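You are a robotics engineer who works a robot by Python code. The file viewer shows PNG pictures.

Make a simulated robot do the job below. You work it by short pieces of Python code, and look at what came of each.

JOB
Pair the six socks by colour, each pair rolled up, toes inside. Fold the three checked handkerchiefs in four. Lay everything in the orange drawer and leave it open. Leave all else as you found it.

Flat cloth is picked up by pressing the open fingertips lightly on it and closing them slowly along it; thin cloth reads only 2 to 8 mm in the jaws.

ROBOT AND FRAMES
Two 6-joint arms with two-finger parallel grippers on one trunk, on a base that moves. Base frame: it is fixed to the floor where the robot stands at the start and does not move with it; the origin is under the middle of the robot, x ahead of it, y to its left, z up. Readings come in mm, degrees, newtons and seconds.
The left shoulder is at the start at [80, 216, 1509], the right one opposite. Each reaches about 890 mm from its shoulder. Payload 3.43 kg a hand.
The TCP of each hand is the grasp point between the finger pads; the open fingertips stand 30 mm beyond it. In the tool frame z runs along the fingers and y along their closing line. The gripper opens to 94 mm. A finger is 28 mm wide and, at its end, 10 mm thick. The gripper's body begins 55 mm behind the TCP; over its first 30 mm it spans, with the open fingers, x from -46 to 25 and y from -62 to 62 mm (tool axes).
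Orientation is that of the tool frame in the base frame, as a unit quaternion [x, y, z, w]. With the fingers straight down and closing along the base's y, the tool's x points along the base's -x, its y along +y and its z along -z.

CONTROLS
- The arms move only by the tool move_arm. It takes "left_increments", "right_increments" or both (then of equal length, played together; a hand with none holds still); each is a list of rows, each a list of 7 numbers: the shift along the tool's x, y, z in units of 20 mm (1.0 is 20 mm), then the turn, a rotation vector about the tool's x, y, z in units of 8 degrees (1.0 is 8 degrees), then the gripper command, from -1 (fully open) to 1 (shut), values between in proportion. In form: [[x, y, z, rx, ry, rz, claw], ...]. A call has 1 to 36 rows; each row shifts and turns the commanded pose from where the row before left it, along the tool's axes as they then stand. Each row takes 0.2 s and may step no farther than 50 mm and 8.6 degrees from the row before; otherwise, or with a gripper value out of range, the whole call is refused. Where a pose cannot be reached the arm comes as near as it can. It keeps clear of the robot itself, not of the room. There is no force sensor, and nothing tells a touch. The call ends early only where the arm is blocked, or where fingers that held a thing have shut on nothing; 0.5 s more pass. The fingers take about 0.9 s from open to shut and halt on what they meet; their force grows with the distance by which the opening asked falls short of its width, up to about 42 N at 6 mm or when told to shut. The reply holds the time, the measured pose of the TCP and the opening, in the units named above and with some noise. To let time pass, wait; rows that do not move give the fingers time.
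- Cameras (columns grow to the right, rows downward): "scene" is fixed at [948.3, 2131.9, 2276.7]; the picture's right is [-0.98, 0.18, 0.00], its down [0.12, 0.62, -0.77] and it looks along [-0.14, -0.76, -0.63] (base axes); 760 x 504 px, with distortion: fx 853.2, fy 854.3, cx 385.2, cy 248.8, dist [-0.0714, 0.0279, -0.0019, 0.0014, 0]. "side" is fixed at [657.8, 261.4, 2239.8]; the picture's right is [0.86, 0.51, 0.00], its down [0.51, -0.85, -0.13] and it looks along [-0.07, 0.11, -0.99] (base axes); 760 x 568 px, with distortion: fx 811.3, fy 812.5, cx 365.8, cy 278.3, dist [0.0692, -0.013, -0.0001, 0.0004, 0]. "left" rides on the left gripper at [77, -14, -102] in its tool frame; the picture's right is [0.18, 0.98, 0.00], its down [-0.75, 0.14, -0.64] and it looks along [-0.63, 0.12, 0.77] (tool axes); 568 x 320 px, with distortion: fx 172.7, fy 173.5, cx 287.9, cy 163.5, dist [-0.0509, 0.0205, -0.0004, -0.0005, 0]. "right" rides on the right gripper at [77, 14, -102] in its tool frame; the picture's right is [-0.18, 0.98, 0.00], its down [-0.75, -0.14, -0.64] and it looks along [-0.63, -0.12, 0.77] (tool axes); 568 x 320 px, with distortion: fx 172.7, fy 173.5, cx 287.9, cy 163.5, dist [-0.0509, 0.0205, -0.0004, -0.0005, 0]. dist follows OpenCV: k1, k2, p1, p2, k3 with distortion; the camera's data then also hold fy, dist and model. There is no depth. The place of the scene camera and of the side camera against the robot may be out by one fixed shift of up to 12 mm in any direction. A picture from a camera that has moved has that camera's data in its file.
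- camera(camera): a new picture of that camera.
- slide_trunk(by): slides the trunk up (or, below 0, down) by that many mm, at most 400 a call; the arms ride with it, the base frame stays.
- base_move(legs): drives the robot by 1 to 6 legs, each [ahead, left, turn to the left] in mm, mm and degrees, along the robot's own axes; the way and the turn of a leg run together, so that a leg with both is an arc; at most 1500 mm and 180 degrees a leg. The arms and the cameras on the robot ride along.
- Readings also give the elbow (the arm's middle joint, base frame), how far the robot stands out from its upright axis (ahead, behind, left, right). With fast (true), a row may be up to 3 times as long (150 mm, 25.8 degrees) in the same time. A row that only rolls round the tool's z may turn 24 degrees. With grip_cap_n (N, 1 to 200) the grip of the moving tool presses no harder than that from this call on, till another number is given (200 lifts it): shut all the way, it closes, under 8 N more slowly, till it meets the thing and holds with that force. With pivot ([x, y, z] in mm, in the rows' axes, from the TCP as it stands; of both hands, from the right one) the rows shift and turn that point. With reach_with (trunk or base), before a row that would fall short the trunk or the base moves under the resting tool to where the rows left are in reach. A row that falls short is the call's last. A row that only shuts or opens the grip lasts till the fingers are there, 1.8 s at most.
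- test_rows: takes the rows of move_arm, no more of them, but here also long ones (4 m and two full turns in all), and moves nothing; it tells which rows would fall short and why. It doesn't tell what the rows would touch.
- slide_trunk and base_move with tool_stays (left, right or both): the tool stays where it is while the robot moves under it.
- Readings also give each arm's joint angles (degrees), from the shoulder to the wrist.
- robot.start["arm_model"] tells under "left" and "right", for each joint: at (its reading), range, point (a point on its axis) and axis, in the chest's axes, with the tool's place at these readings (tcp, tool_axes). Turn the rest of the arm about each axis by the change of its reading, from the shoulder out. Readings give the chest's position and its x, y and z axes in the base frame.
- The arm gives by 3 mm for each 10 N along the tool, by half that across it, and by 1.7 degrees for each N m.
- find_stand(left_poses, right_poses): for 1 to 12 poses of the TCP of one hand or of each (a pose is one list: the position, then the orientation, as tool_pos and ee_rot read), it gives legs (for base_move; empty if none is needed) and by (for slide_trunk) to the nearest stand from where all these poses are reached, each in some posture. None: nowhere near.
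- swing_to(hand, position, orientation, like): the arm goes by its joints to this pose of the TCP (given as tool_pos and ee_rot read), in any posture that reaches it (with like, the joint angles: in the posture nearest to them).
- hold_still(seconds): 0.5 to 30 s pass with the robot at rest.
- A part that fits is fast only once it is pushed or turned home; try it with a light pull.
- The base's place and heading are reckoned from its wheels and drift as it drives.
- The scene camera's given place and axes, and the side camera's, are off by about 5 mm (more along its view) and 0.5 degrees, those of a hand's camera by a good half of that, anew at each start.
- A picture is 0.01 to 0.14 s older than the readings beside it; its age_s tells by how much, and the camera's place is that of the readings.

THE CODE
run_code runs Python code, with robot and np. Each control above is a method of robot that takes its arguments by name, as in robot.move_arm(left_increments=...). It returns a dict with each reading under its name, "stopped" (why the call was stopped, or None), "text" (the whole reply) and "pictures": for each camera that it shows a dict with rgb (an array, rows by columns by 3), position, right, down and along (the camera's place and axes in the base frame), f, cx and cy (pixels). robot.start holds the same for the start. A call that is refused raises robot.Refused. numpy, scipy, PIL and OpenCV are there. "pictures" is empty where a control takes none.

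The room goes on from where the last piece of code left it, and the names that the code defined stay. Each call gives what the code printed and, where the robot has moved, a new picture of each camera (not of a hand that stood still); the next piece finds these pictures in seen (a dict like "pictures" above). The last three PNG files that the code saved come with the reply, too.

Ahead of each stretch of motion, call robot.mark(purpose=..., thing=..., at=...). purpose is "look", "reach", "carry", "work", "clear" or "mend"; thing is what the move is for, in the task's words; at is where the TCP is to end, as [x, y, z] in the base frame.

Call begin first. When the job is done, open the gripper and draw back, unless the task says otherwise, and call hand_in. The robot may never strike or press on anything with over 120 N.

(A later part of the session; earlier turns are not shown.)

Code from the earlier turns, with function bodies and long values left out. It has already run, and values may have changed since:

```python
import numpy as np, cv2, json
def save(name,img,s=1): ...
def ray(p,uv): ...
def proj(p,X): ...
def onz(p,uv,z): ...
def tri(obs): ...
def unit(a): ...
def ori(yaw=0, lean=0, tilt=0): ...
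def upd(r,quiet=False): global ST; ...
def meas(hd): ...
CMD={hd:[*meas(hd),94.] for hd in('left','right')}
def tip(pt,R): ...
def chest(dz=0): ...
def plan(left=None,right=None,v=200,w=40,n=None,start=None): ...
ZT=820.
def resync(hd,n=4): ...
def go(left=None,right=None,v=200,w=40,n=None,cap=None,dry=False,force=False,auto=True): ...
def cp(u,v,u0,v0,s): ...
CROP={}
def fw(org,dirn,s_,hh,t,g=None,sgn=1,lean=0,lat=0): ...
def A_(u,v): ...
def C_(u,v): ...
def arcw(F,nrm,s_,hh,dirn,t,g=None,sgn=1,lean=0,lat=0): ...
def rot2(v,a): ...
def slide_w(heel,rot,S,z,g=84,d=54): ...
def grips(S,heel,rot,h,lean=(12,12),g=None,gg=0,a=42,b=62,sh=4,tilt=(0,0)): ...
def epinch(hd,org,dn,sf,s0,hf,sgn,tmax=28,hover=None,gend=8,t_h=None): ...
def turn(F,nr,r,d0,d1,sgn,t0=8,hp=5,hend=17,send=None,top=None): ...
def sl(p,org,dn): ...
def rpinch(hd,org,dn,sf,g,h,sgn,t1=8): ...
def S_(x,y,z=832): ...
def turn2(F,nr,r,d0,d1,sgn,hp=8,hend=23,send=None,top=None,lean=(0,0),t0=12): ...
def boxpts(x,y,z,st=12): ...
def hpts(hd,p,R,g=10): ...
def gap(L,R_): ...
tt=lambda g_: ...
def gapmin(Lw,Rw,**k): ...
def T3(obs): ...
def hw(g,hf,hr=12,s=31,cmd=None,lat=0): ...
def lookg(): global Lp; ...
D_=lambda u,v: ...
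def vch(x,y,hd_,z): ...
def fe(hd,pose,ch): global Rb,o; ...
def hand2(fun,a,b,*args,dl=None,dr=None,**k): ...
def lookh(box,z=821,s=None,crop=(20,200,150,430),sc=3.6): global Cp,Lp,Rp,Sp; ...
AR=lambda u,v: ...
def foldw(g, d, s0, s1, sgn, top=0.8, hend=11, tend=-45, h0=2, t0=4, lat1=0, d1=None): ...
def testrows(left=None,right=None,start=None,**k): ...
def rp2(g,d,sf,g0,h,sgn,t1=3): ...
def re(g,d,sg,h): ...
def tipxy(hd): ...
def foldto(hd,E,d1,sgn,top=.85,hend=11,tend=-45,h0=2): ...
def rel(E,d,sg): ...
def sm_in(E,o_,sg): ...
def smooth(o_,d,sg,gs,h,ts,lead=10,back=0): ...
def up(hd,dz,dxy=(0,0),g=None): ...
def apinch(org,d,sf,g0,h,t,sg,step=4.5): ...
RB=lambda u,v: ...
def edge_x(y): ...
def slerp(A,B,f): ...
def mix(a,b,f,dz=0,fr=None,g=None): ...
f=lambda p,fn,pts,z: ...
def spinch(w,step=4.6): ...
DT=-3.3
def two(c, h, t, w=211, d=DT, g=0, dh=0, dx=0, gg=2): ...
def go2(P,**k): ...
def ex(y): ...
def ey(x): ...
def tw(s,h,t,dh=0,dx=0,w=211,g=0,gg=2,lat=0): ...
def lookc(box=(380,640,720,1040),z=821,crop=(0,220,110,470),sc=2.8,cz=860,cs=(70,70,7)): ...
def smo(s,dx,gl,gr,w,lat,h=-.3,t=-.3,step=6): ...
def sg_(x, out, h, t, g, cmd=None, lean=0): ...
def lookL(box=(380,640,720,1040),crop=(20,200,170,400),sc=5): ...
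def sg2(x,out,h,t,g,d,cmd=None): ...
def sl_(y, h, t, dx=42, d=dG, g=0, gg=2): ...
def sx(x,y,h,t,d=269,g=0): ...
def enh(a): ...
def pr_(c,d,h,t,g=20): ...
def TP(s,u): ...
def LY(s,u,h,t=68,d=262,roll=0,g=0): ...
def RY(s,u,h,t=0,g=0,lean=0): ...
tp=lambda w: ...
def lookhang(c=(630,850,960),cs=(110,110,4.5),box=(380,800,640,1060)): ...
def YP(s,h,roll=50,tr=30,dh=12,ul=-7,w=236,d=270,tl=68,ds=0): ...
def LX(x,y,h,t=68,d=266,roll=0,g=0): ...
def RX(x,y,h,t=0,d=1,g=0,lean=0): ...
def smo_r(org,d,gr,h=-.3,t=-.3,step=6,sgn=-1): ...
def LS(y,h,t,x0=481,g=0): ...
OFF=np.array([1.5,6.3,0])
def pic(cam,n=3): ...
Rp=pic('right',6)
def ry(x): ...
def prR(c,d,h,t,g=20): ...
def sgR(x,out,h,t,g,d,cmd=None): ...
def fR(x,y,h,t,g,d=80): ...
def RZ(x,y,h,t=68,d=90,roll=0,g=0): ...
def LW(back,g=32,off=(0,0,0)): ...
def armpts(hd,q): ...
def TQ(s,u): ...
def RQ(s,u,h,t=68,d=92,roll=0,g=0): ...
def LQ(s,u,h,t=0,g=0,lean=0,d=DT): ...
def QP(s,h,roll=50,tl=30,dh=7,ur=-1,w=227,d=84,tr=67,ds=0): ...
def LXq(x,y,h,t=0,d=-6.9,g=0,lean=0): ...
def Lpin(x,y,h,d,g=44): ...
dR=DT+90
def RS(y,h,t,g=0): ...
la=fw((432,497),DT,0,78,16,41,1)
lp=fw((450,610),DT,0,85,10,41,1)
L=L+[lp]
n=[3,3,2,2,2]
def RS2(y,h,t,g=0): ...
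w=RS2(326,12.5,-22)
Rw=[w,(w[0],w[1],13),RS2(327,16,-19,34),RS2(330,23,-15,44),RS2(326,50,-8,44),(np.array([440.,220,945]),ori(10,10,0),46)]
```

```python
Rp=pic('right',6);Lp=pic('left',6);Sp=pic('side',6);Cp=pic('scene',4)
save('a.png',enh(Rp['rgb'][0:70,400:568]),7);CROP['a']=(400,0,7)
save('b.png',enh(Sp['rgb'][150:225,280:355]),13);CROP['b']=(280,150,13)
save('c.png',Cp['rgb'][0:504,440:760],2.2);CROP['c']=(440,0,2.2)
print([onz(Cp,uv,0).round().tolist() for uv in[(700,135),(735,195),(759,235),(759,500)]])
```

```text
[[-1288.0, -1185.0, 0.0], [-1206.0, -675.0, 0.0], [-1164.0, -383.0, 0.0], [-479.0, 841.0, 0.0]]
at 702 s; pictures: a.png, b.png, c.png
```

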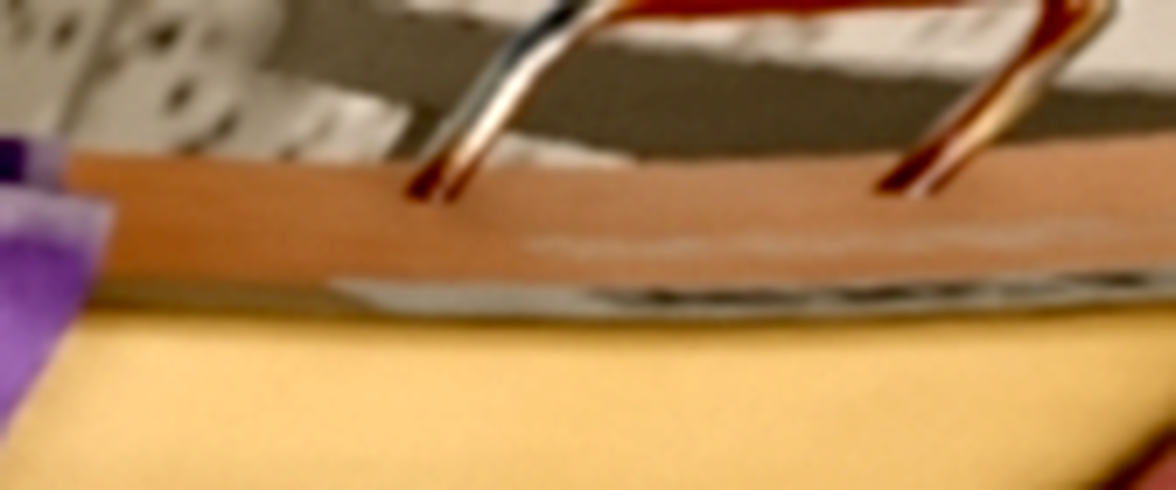

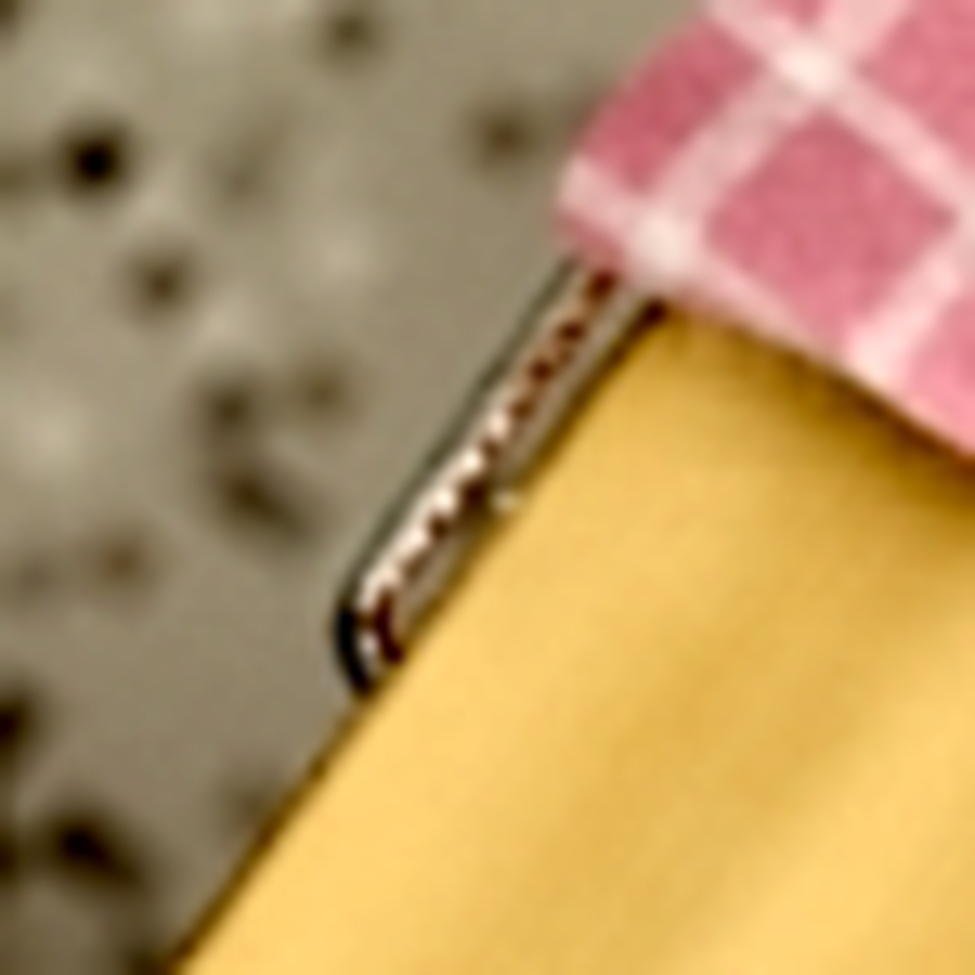

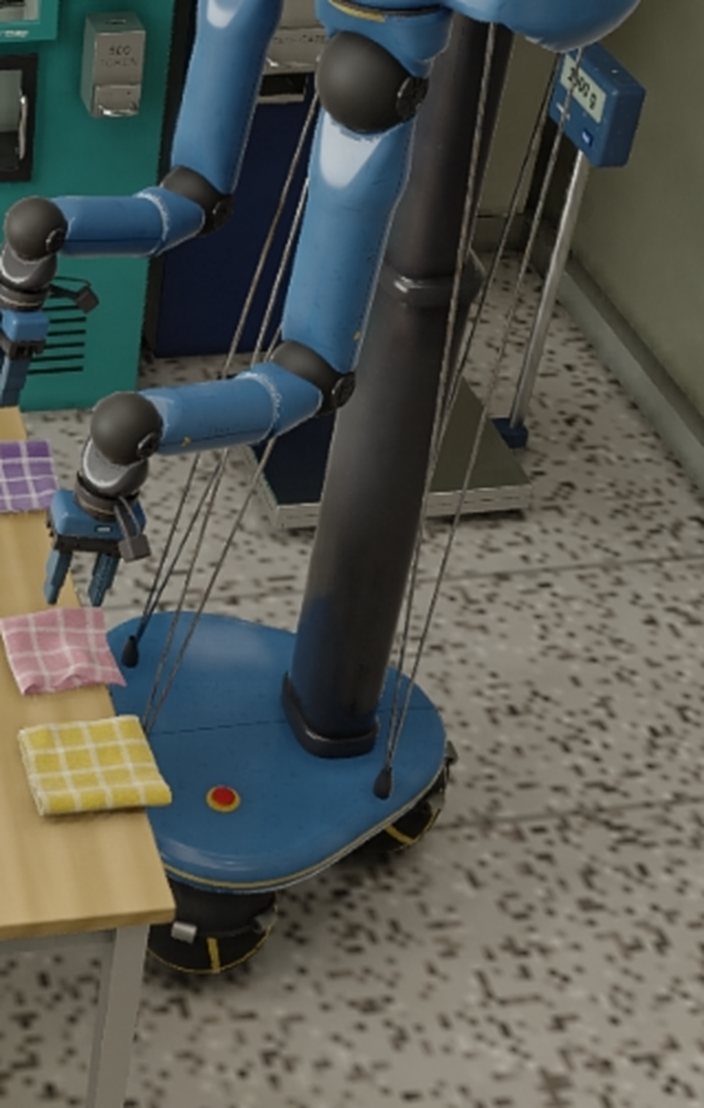

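```python
Bq=lambda u,v:cp(u,v,*CROP['b'])
print('bend',tri([(Rp,A_(590,2)),(Sp,Bq(365,630))]))
n_=np.cross(ray(Sp,Bq(372,612)),ray(Sp,Bq(590,280)));n_/=np.linalg.norm(n_)
def onplane(p,uv,n,pt):
    v=ray(p,uv);o_=np.array(p['position'],float);return o_+v*((np.array(pt)-o_)@n)/(v@n)
for uv in[(700,-2),(1085,-5)]:print('bar R',onplane(Rp,A_(*uv),n_,Sp['position']).round(1))
for uv in[(229.5,95),(229.7,110),(230.5,122)]:print('bar L',onplane(Lp,uv,n_,Sp['position']).round(1))
for uv in[(432,192),(905,186)]:print('foot',[onz(Rp,A_(*uv),z).round().tolist() for z in(670,680,690)])
save('a.png',enh(Lp['rgb'][60:160,200:280]),10);CROP['a']=(200,60,10)
```

```text
bend (array([383.6, 496.6, 717.4]), [np.float64(1.1), np.float64(1.1)])
bar R [384.  519.9 715.1]
bar R [388.5 569.  733.8]
bar L [387.9 576.7 729.6]
bar L [384.5 543.8 715. ]
bar L [383.9 519.1 714.4]
foot [[419.0, 531.0, 670.0], [417.0, 523.0, 680.0], [415.0, 514.0, 690.0]]
foot [[426.0, 645.0, 670.0], [424.0, 634.0, 680.0], [422.0, 622.0, 690.0]]
at 702 s; pictures: a.png
```

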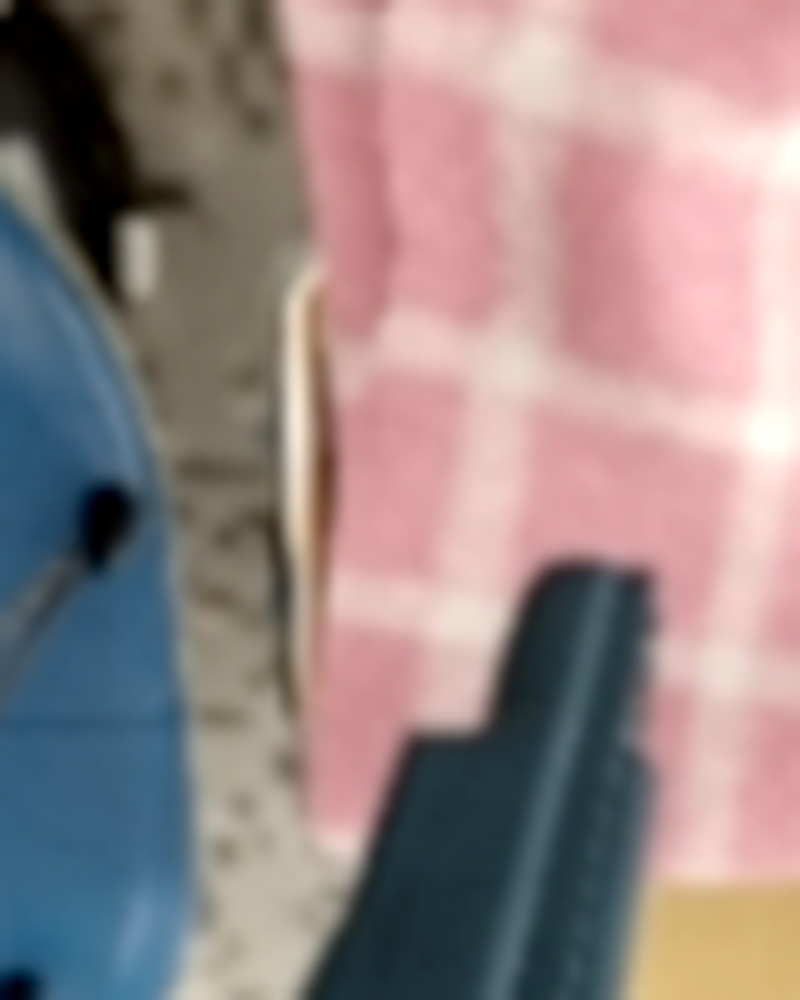

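```python
RH=ori(DT-90,-20,50)
print(RH.round(2))
def HP(back,g=27,bar=np.array([384.5,526,715.]),depth=10): return (tip(bar+(depth-back)*RH[:,2],RH),RH,g)
l0=tuple(CMD['left'])
L=[(np.array([405.,525,925]),slerp(l0[1],RH,.35),36),(np.array([338.,503,860]),slerp(l0[1],RH,.8),30),HP(50)]
n=[3,3,3]
testrows(L+[HP(0)],n=n+[3]);go(left=L+[HP(0)],n=n+[3],dry=True)
paths,_=plan(L+[HP(0)],None,n=n+[3])
def clr(p):  # clearance to table top with overhang / drawer front
    P=hpts('left',*p);xe=ex(P[:,1]-6.3)+1.5
    d1=np.hypot(np.maximum(xe-26-P[:,0],0),np.maximum(np.maximum(P[:,2]-835,800-P[:,2]),0));d2=np.hypot(np.maximum(xe-1-P[:,0],0),np.maximum(P[:,2]-820,0))
    return round(d1.min()),round(d2.min())
print([clr(p) for p in paths['left']]);print(ex(520)+1.5)
```

```text
[[-0.2  0.6  0.7]
 [ 0.9 -0.   0.3]
 [ 0.2  0.8 -0.6]]
12 every row is in reach
left rows 12 err 0.1@3 qmin [  -4.  -41.   74. -100.  -94. -118.] qmax [ 30.  -8. 125.   5. -14.   5.] dq 26.0 elbowz 1068
[(61, 76), (56, 71), (49, 68), (38, 63), (32, 57), (19, 46), (9, 34), (21, 36), (42, 37), (32, 28), (15, 10), (6, 1)]
413.894
at 702 s; pictures: scene, side
```

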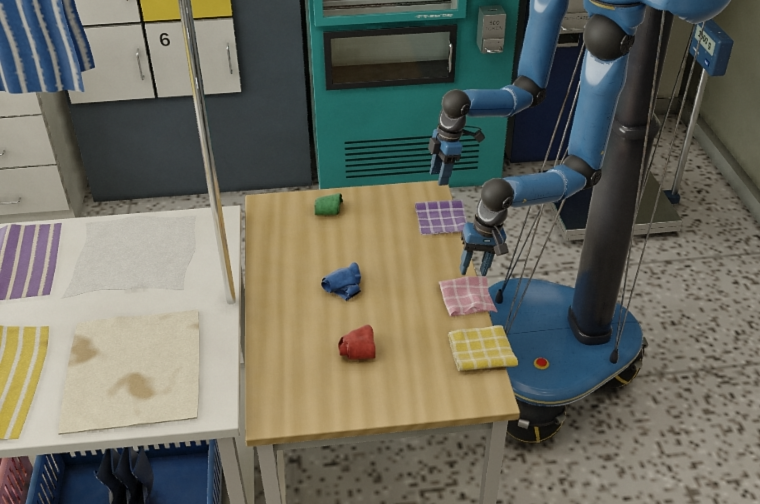

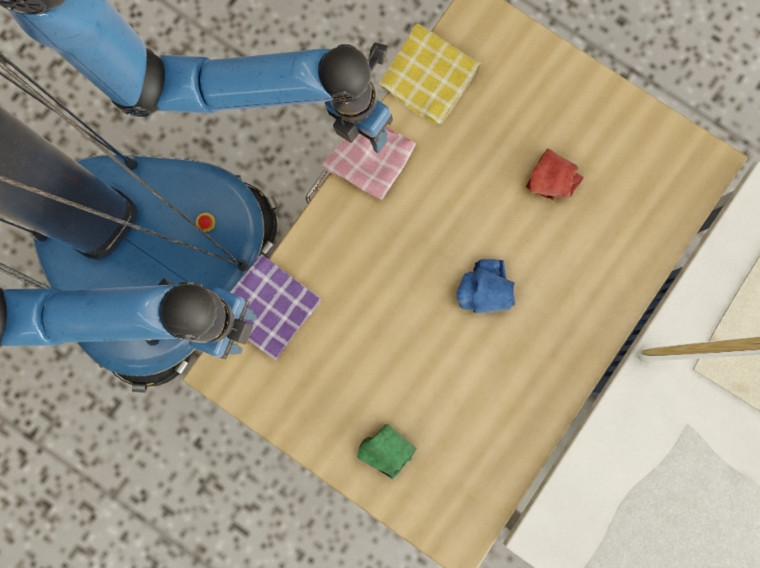

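```python
o,Rb=chest();vc=np.array([-65,540,o[2]]);sh=vc-o
def mp(W): return [(w[0]-sh,w[1],w[2]) for w in W]
RH=ori(DT-90,4,66)
BAR=np.array([385.5,545,715.])
def HP(back,g=30,depth=12): return (tip(BAR+(depth-back)*RH[:,2],RH),RH,g)
l0=(CMD['left'][0]+sh,CMD['left'][1],41);r0=(CMD['right'][0]+sh,CMD['right'][1],47)
L=[(np.array([345.,720,890]),slerp(l0[1],RH,.3),36),(np.array([325.,600,810]),slerp(l0[1],RH,.75),30),HP(45),HP(0)]
rw_=fw((345,290),DT,0,70,35,46,-1);Rw=[mix(r0,rw_,.55),rw_,rw_,rw_];n=[5,4,3,3]
testrows(mp(L),mp(Rw),n=n);go(left=mp(L),right=mp(Rw),n=n,dry=True);print(gapmin(mp(L),mp(Rw),n=n))
paths,_=plan(mp(L),None,n=n)
print([clr((p[0]+sh,p[1],p[2])) for p in paths['left']])
```

```text
17 every row is in reach
left rows 17 err 0.3@8 qmin [ -53.  -24.   35. -114.  -98. -121.] qmax [ 32.   4. 118.   8. -36.  52.] dq 20.0 elbowz 1067
right rows 17 err 0.0@8 qmin [ -36.  -24.  109.  -12. -100.  -93.] qmax [  3.   1. 120.   2. -61.  15.] dq 14.0 elbowz 1068
[267. 253. 237. 221. 209. 202. 205. 212. 221. 225. 222. 204. 194. 195. 195. 197. 198.]
[(79, 102), (75, 99), (69, 93), (62, 85), (53, 77), (43, 68), (34, 61), (24, 53), (24, 50), (26, 51), (27, 50), (40, 48), (52, 47), (56, 35), (53, 16), (43, 6)]
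at 702 s; pictures: scene, side
```

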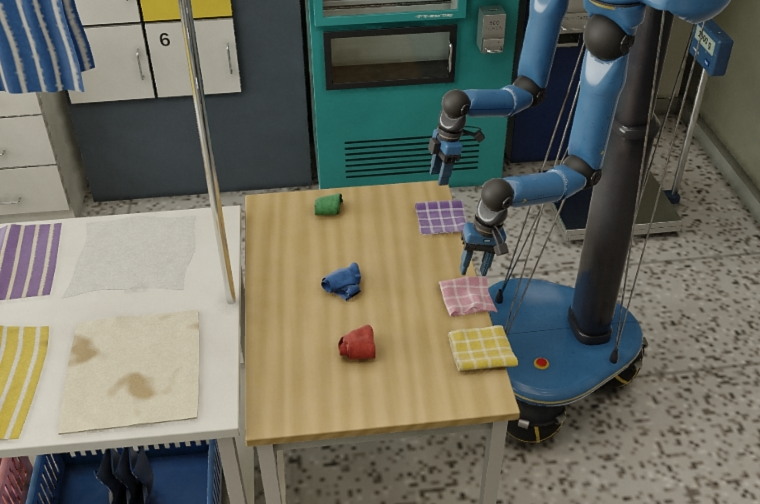

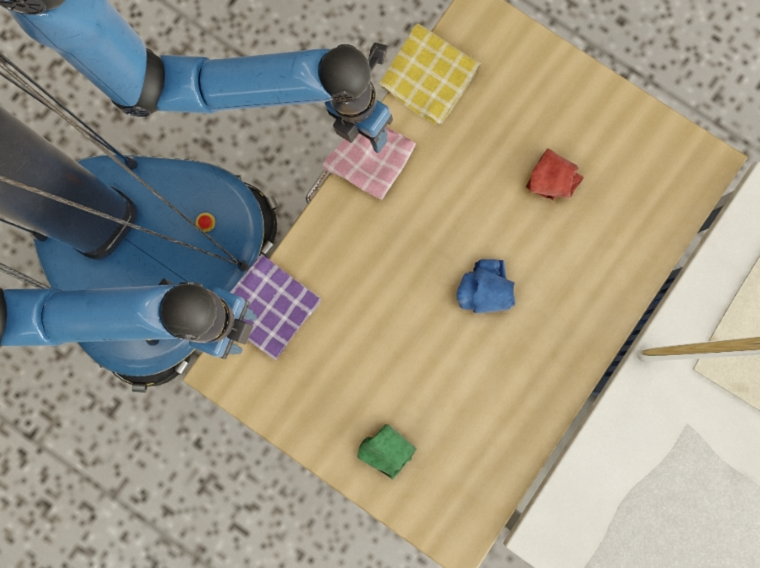

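```python
robot.mark(purpose='reach',thing='orange drawer',at=[349,911,936])
r=robot.base_move(legs=[[-111,301,0]]);upd(r)
resync('left');resync('right');o,Rb=chest();print(o,np.degrees(np.arctan2(Rb[1,0],Rb[0,0])),CMD['left'][0],CMD['right'][0])
lookh((300,620,380,980),crop=(0,220,0,568),sc=2)
```

```text
t 704.5 stopped: None
  left [350.3, 917.8, 936.1] open 41.1 q [32.4, -3.2, 0.0, 112.4, 5.8, -100.3, -121.5]
  right [346.7, 526.2, 946.0] open 47.2 q [-35.2, 2.3, 0.0, 108.3, -4.0, -101.4, 21.6]
[ -62.9  545.4 1431.6] -2.7453679248054392 [349.8 917.7 935.5] [346.9 527.3 945.1]
at 704 s; pictures: scene, right, left, side, a.png, b.png, c.png
```

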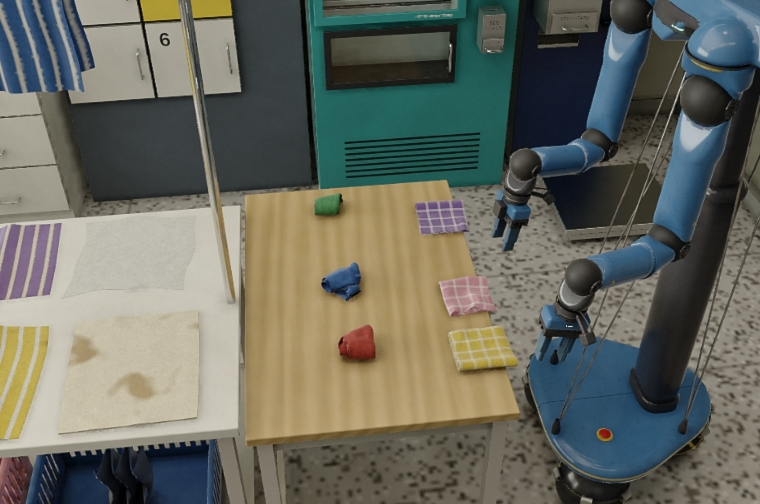

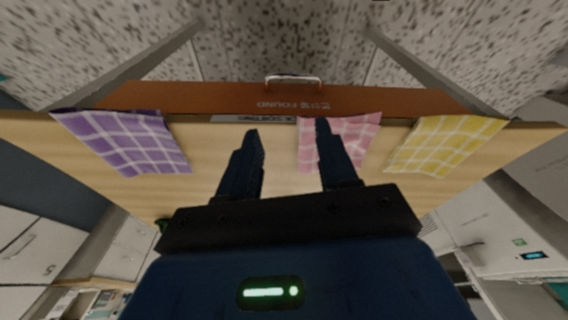

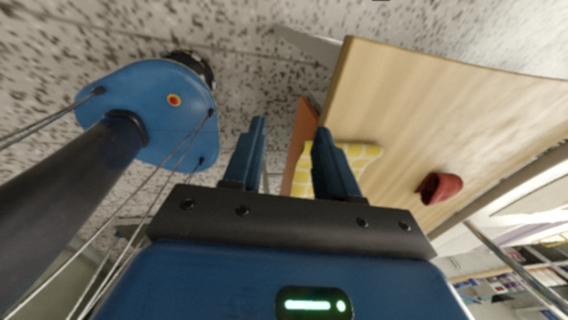

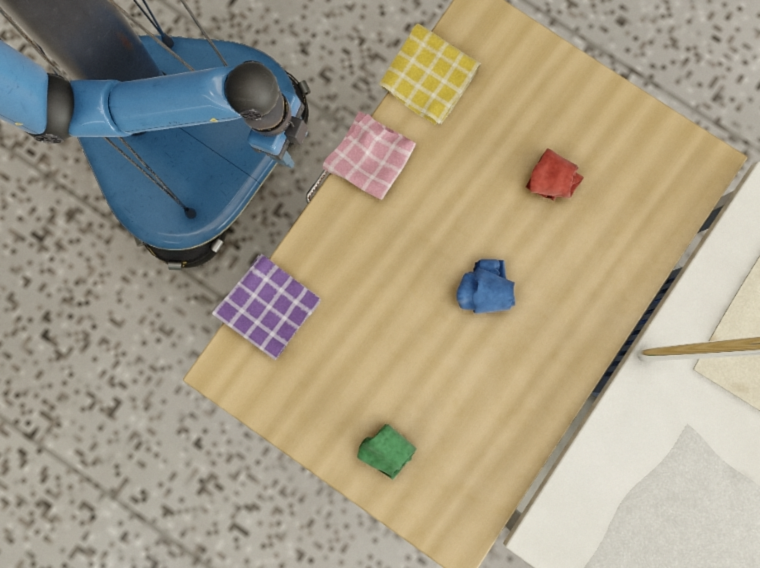

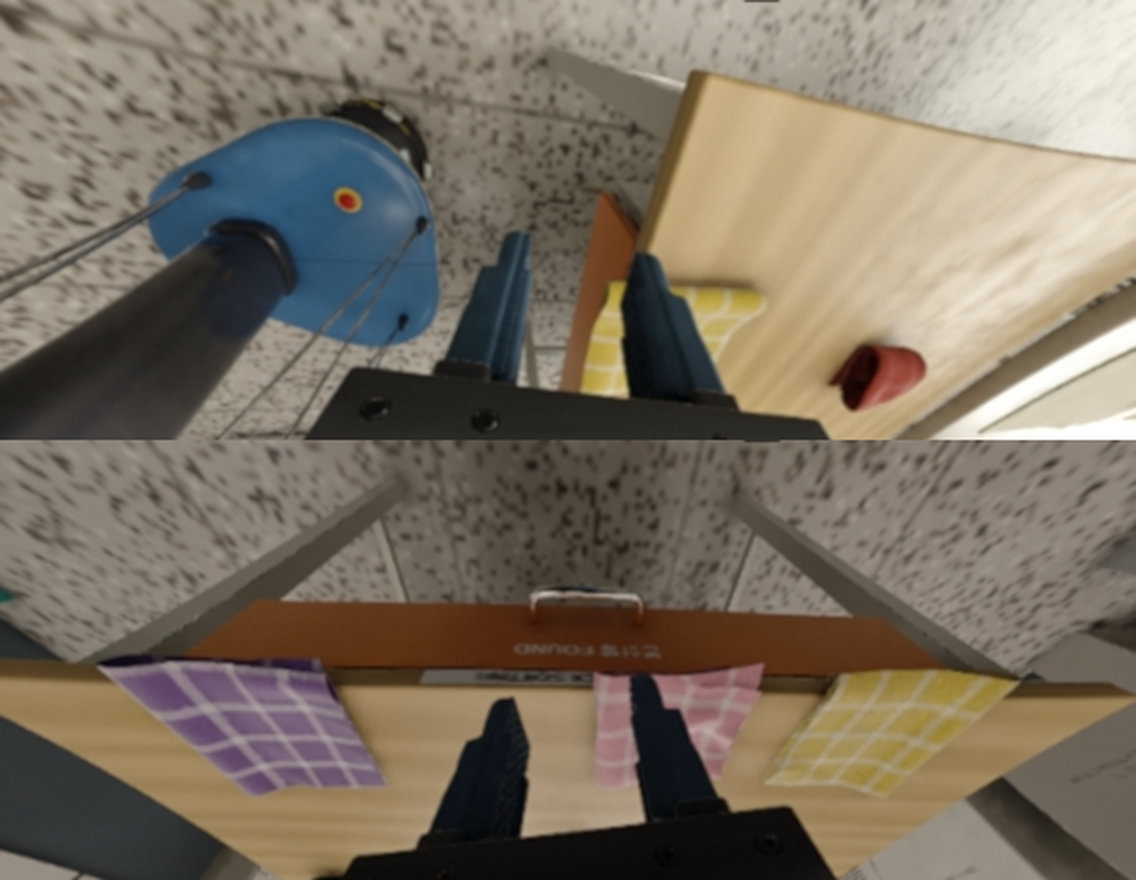

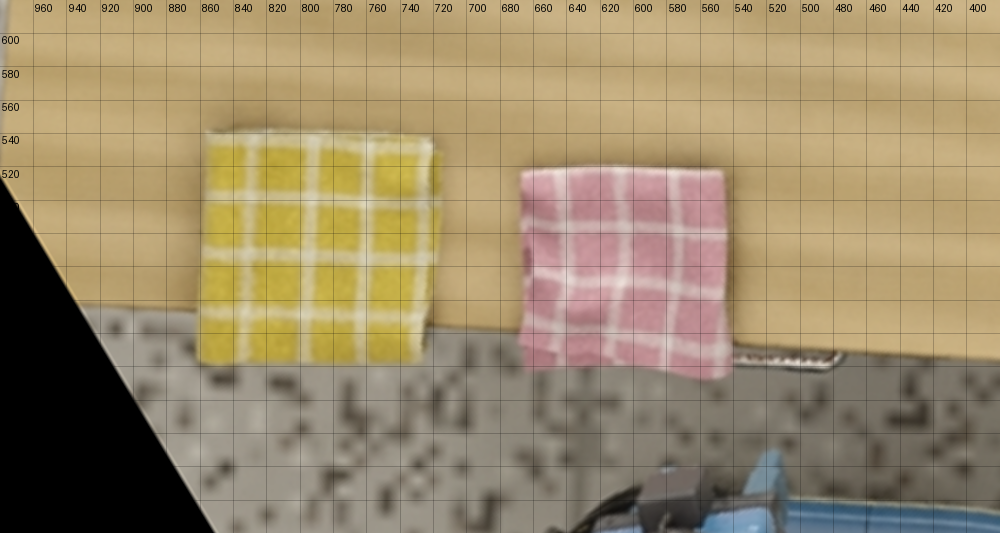

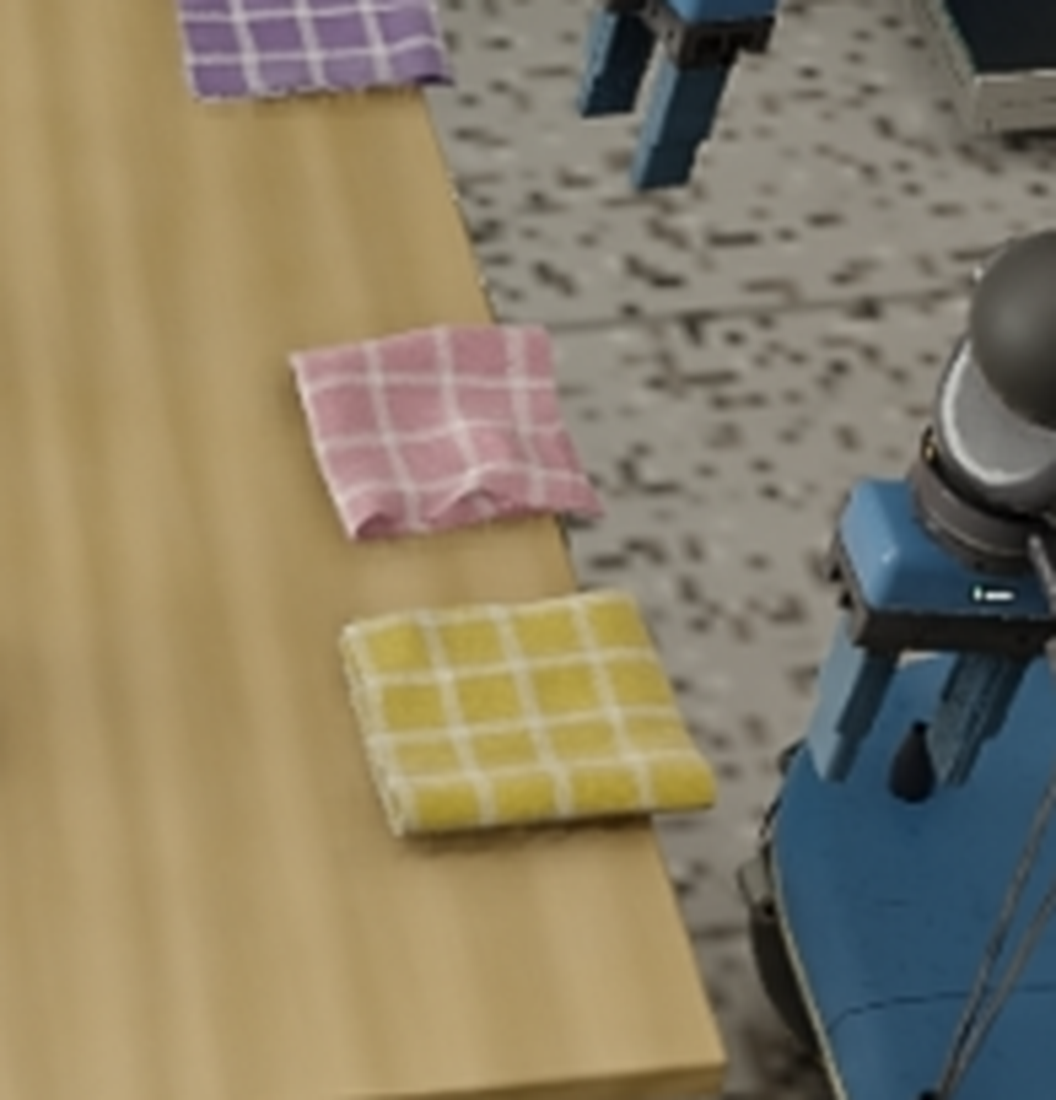

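```python
import inspect
print(BAR, DT, ZT, OFF)
print(CMD)
Sp=pic('side',3); Cp=pic('scene',3); Lp=pic('left',2); Rp=pic('right',2)
from PIL import Image
Image.fromarray(Cp['rgb'].astype(np.uint8)).resize((1520,1008),Image.LANCZOS).save('c.png')
Image.fromarray(Sp['rgb'].astype(np.uint8)).resize((1520,1136),Image.LANCZOS).save('b.png')
Image.fromarray(np.vstack([Lp['rgb'],Rp['rgb']]).astype(np.uint8)).resize((1136,1280),Image.LANCZOS).save('a.png')
```

```text
[385.5 545.  715. ] -3.3 820.0 [1.5 6.3 0. ]
{'left': [array([349.8, 917.7, 935.5]), array([[ 0.1,  1. ,  0.2],
       [ 1. , -0.1, -0. ],
       [ 0. ,  0.2, -1. ]]), np.float64(41.0)], 'right': [array([346.9, 527.3, 945.1]), array([[-1. , -0.2,  0.2],
       [-0.2,  1. ,  0. ],
       [-0.2, -0. , -1. ]]), np.float64(46.0)]}
at 704 s; pictures: c.png, b.png, a.png
```

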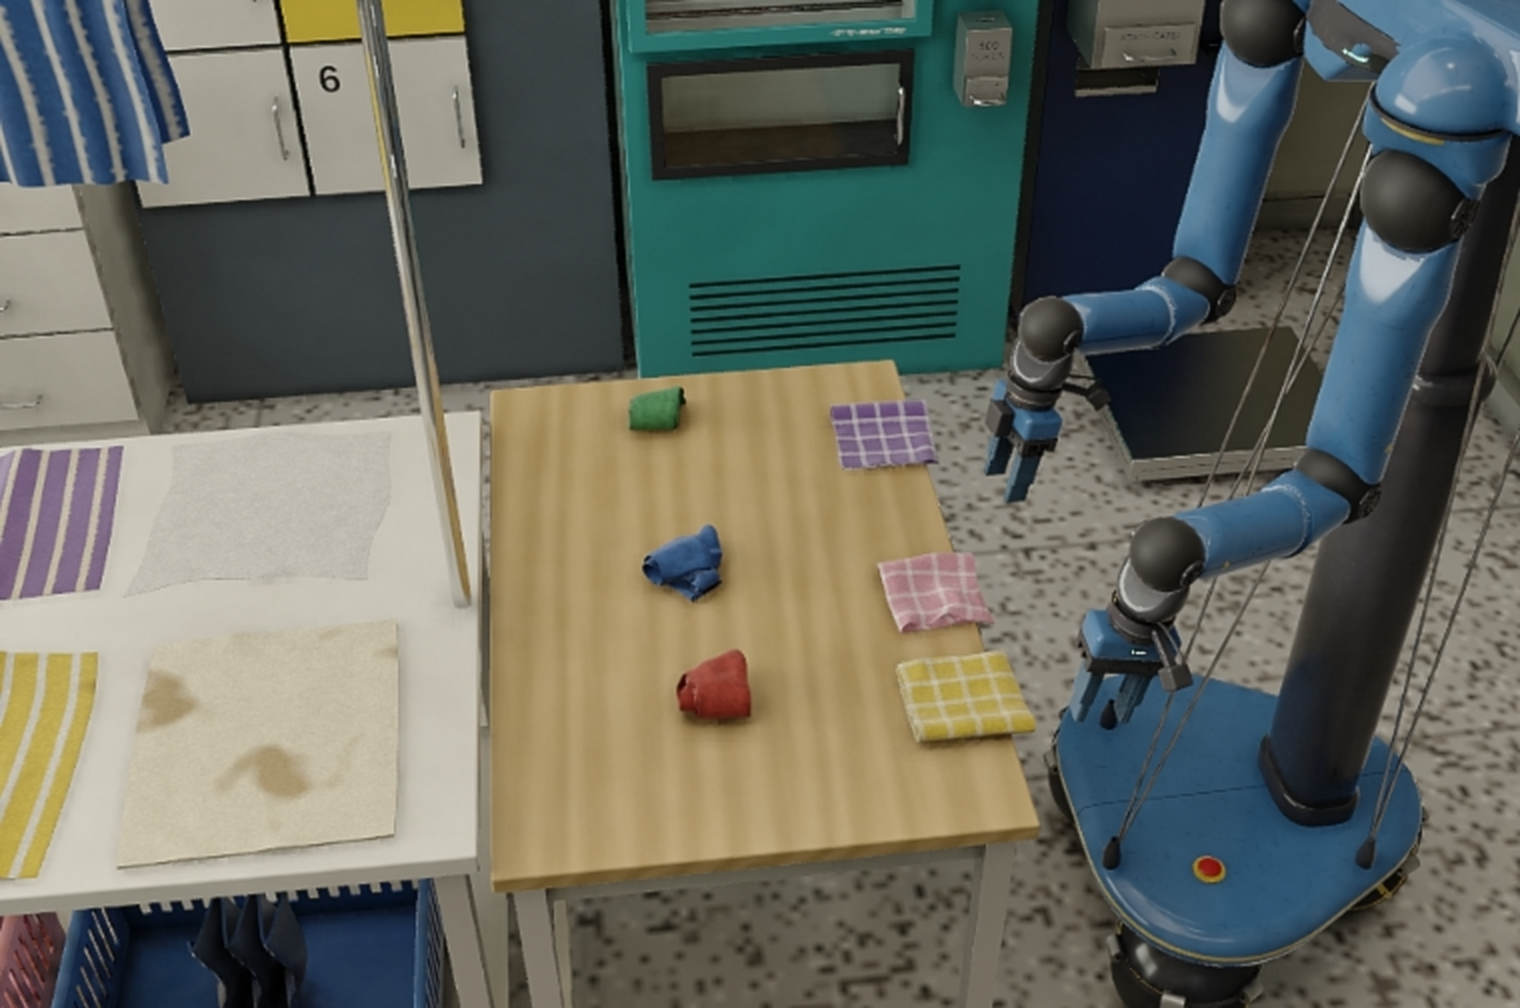

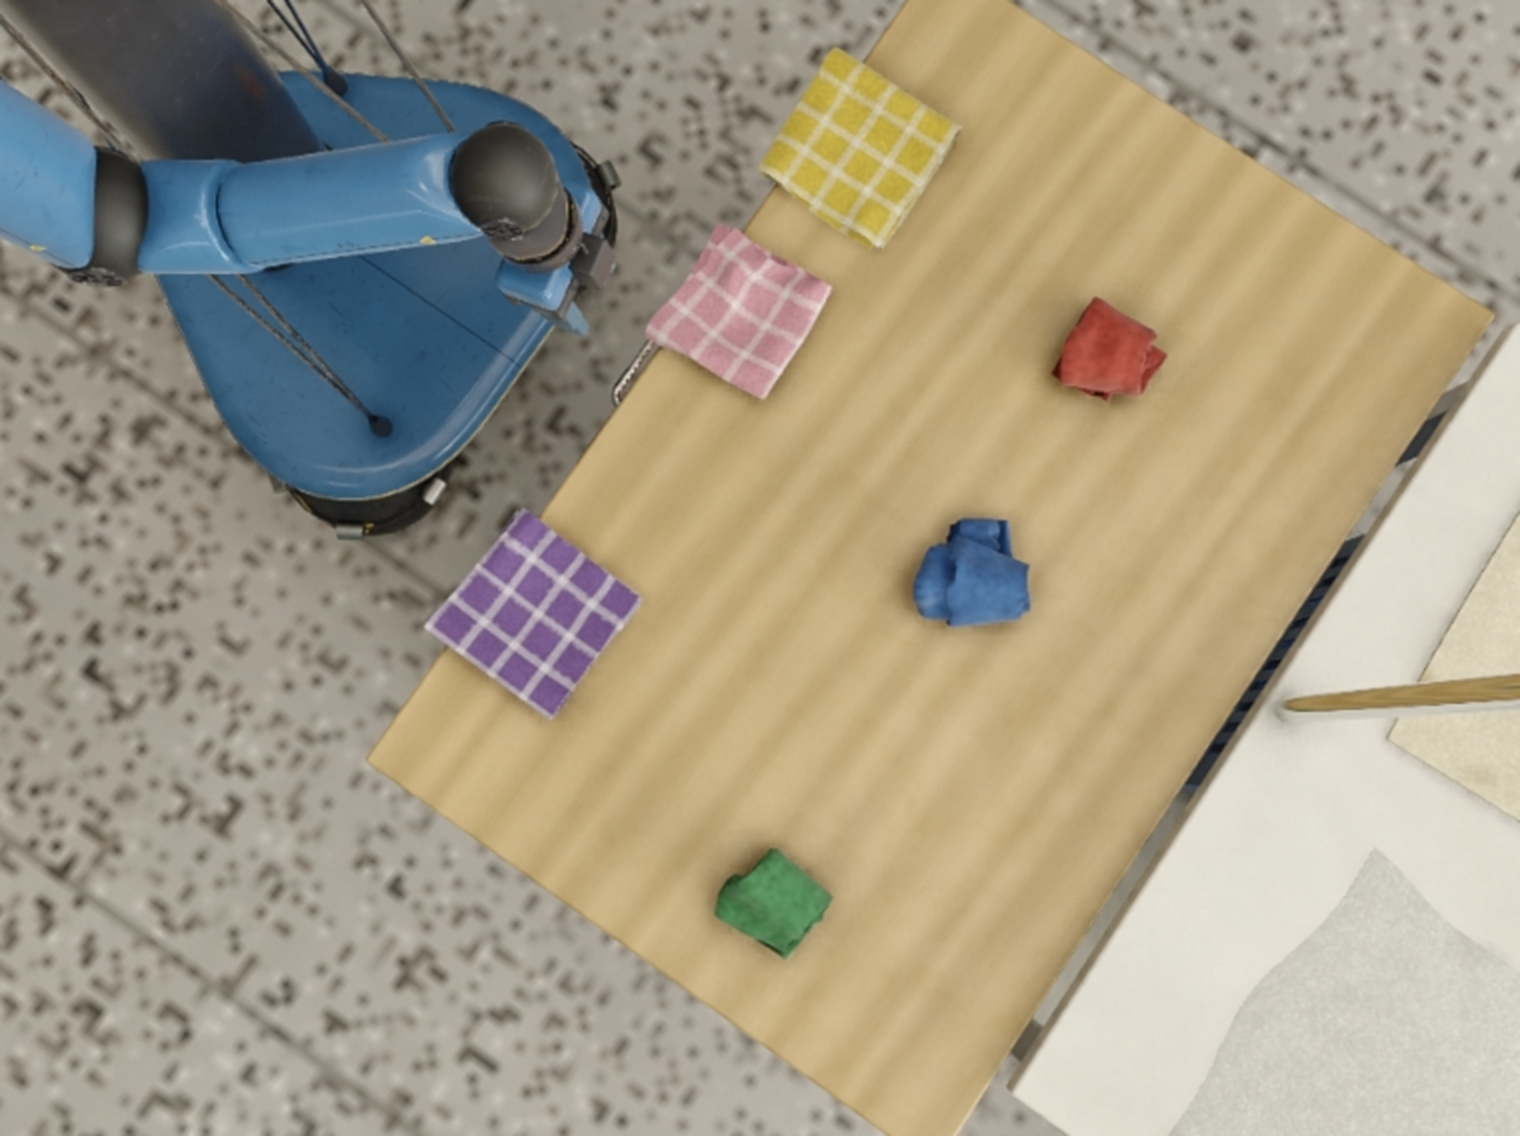

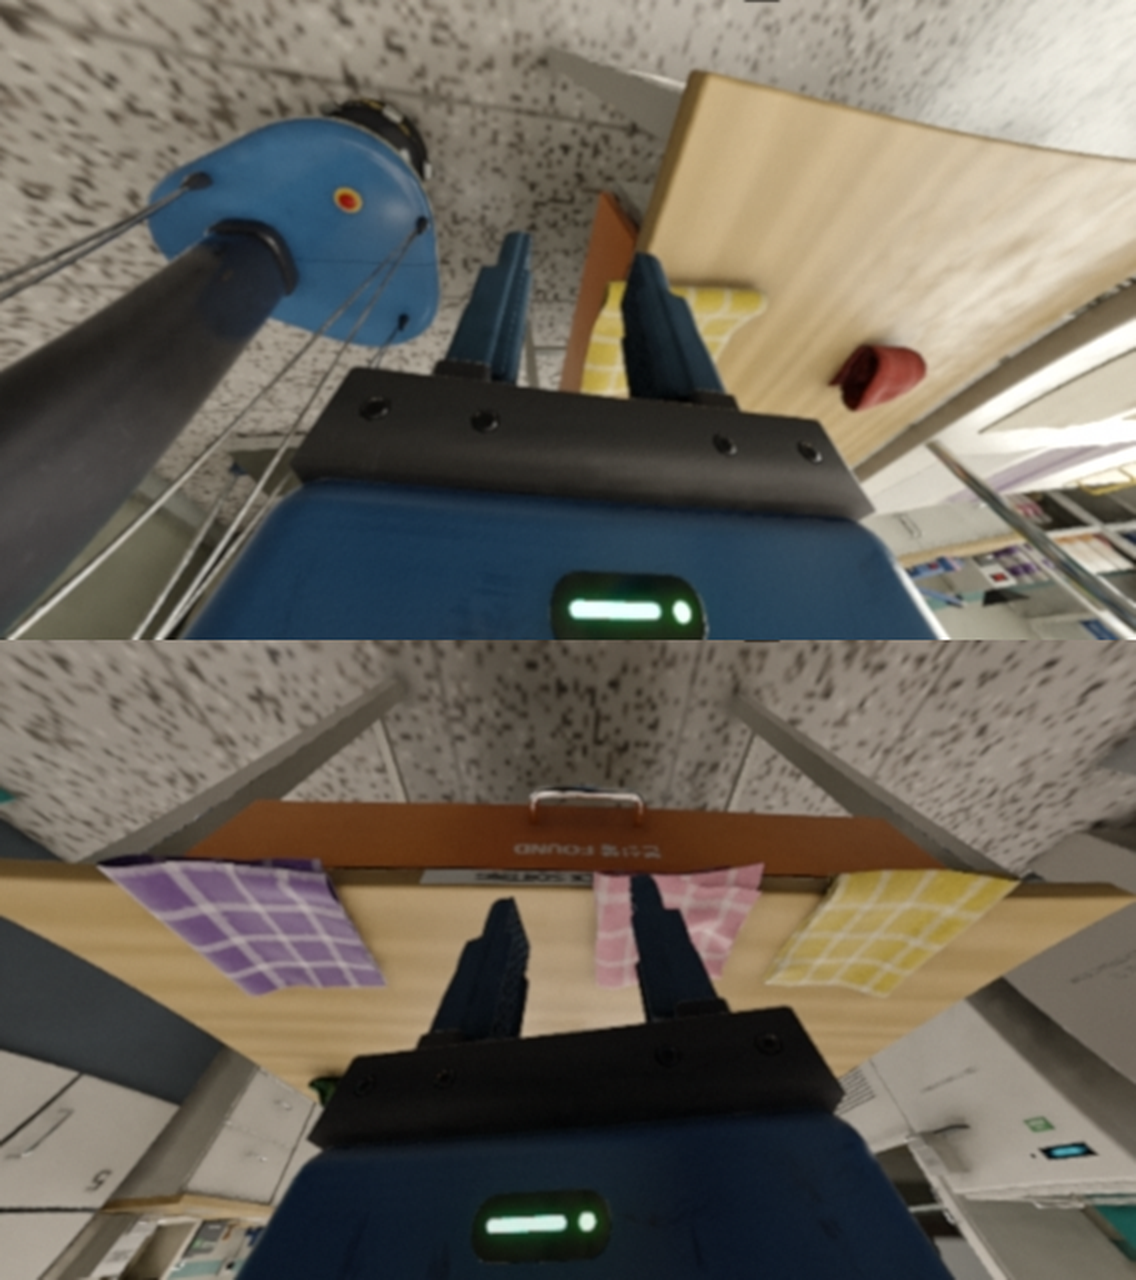

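```python
from PIL import ImageDraw
def ov(p,pts,box,sc,name):
    a,b,c,d=box
    im=Image.fromarray(p['rgb'][a:b,c:d].astype(np.uint8)).resize((int((d-c)*sc),int((b-a)*sc)),Image.BICUBIC);dr=ImageDraw.Draw(im)
    for q in np.atleast_2d(proj(p,np.array(pts,float))):
        x,y=(q[0]+.5-c)*sc,(q[1]+.5-a)*sc;dr.ellipse([x-3,y-3,x+3,y+3],outline=(255,0,0))
    if name: im.save(name)
    return im
Rp=pic('right',8);Sp=pic('side',8)
U=np.r_[unit(DT),0];V=np.r_[unit(DT+90),0]
pts=[BAR+V*s for s in(-50,-25,0,25,50)]+[BAR+V*s+U*28 for s in(-50,50)]
ov(Rp,pts,(55,125,240,350),10,'a.png');ov(Sp,pts,(155,215,290,350),16,'b.png')
o,Rb=chest()
print([ (np.round(p[0]),p[2]) for p in L]);print([ (np.round(p[0]),p[2]) for p in Rw])
print([clr(p) for p in L])
testrows(L,Rw,n=[5,4,3,3]);print(gapmin(L,Rw,n=[5,4,3,3]))
```

```text
[(array([345., 720., 890.]), 36), (array([325., 600., 810.]), 30), (array([328., 553., 741.]), 30), (array([369., 547., 722.]), 30)]
[(array([335., 394., 928.]), 46), (array([328., 291., 915.]), 46), (array([328., 291., 915.]), 46), (array([328., 291., 915.]), 46)]
[(43, 68), (26, 51), (52, 47), (43, 6)]
17 every row is in reach
[267. 253. 236. 221. 209. 202. 205. 213. 221. 225. 222. 204. 194. 195. 195. 197. 198.]
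at 704 s; pictures: scene, side, a.png, b.png
```

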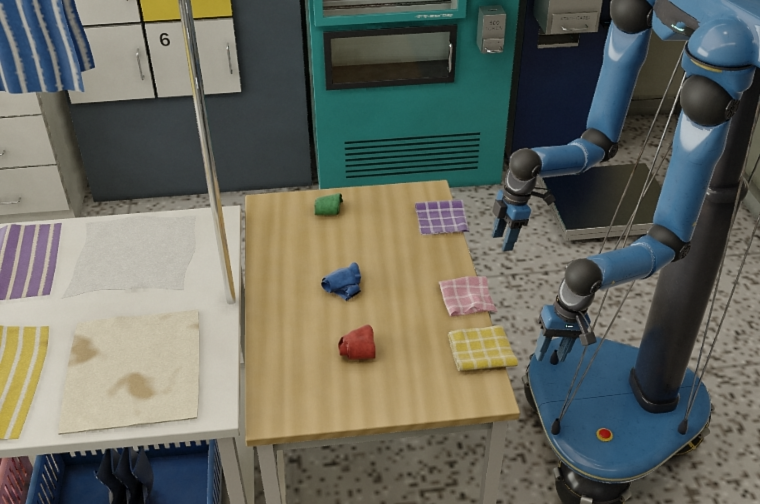

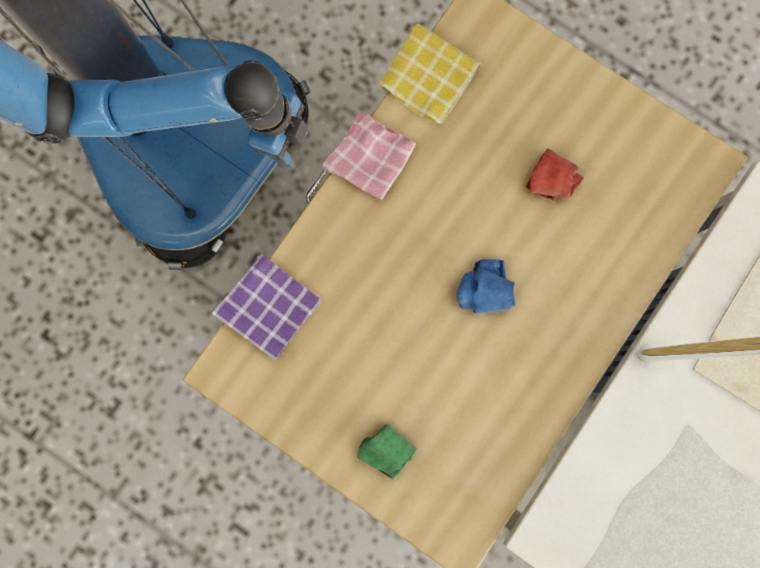

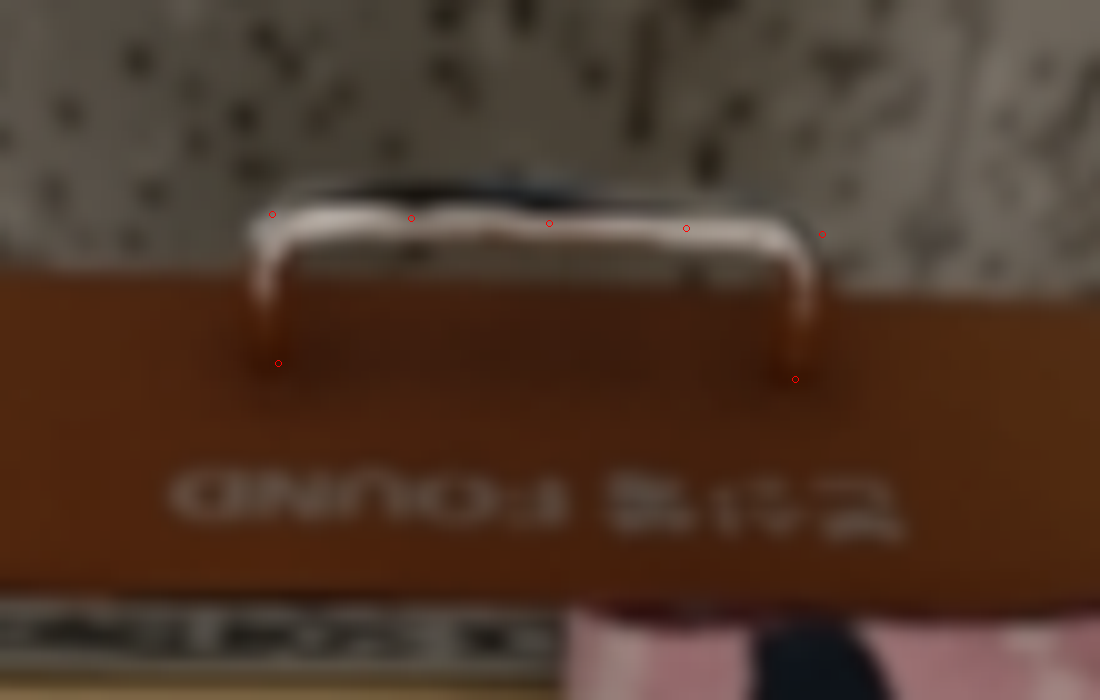

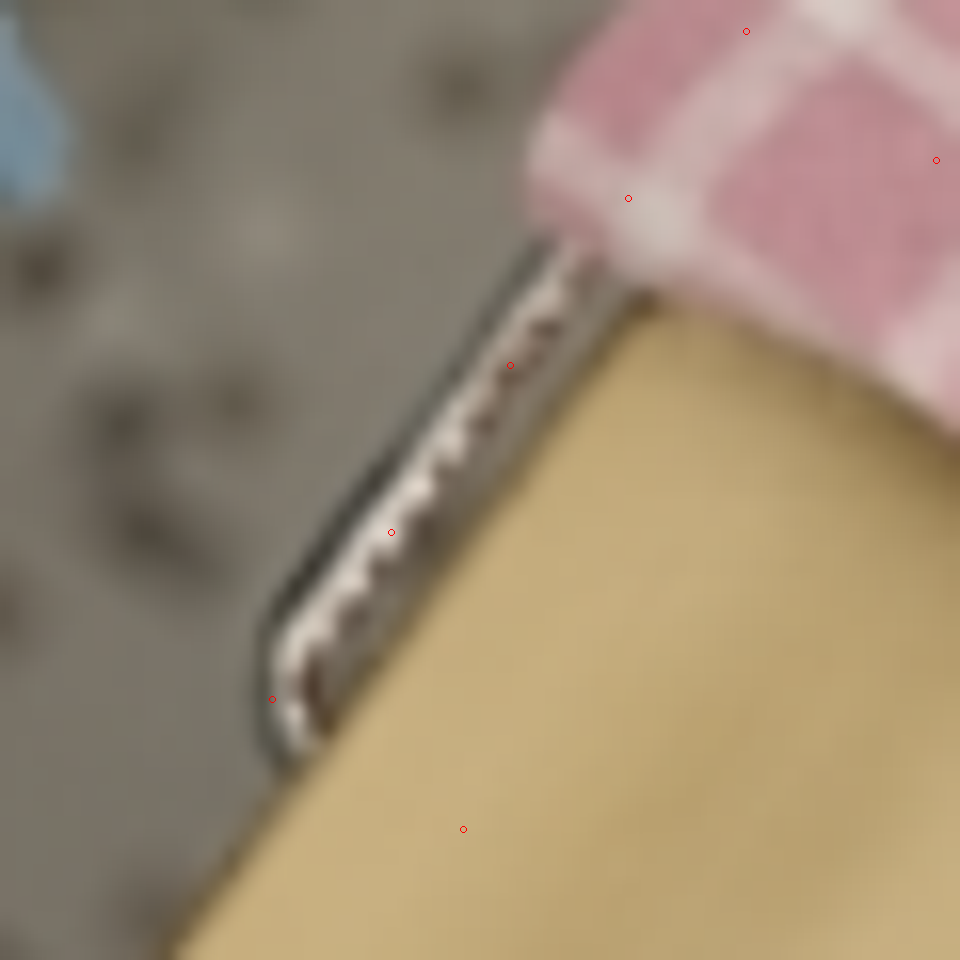

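```python
BAR=np.array([385.,543.5,715.])
L=L[:2]+[HP(45)];Rw=Rw[:3]
robot.mark(purpose='reach',thing='handle of the orange drawer',at=HP(0)[0].round().tolist())
r=go(L,Rw,n=[5,4,3])
Lp=pic('left',6);Rp=pic('right',6);Cp=pic('scene',4)
pts=[BAR+V*s for s in(-50,-25,0,25,50)]+[BAR+V*s+U*28 for s in(-50,50)]
ov(Lp,pts,(0,220,130,450),3.6,'a.png');ov(Rp,pts,(0,220,200,520),3.6,'b.png')
print(meas('left'))
```

```text
left rows 14 err 0.3@9 qmin [ -55.  -24.   52.  -99.  -97. -121.] qmax [ 32.  -5. 118.   8. -37.  40.] dq 21.0 elbowz 1068
right rows 14 err 0.0@8 qmin [ -36.  -24.  109.  -12. -100.  -95.] qmax [  5.   1. 121.   3. -61.  15.] dq 14.0 elbowz 1067
  left t 707.8 [328.  552.1 741.8] dev [0.1 0.9 1.2] rot 0.3 open 31.0 q [-55.  -5.  52. -98. -45.  39.] chest z 1431.6
  right t 707.8 [327.2 291.1 916.2] dev [-0.6  0.1  1.6] rot 0.3 open 47.2 q [  6. -24. 120.   3. -62. -96.] chest z 1431.6
(array([328. , 552.1, 741.8]), array([[ 0.1,  0.4,  0.9],
       [ 1. , -0. , -0.1],
       [-0. ,  0.9, -0.4]]))
at 708 s; pictures: scene, right, left, side, a.png, b.png
```

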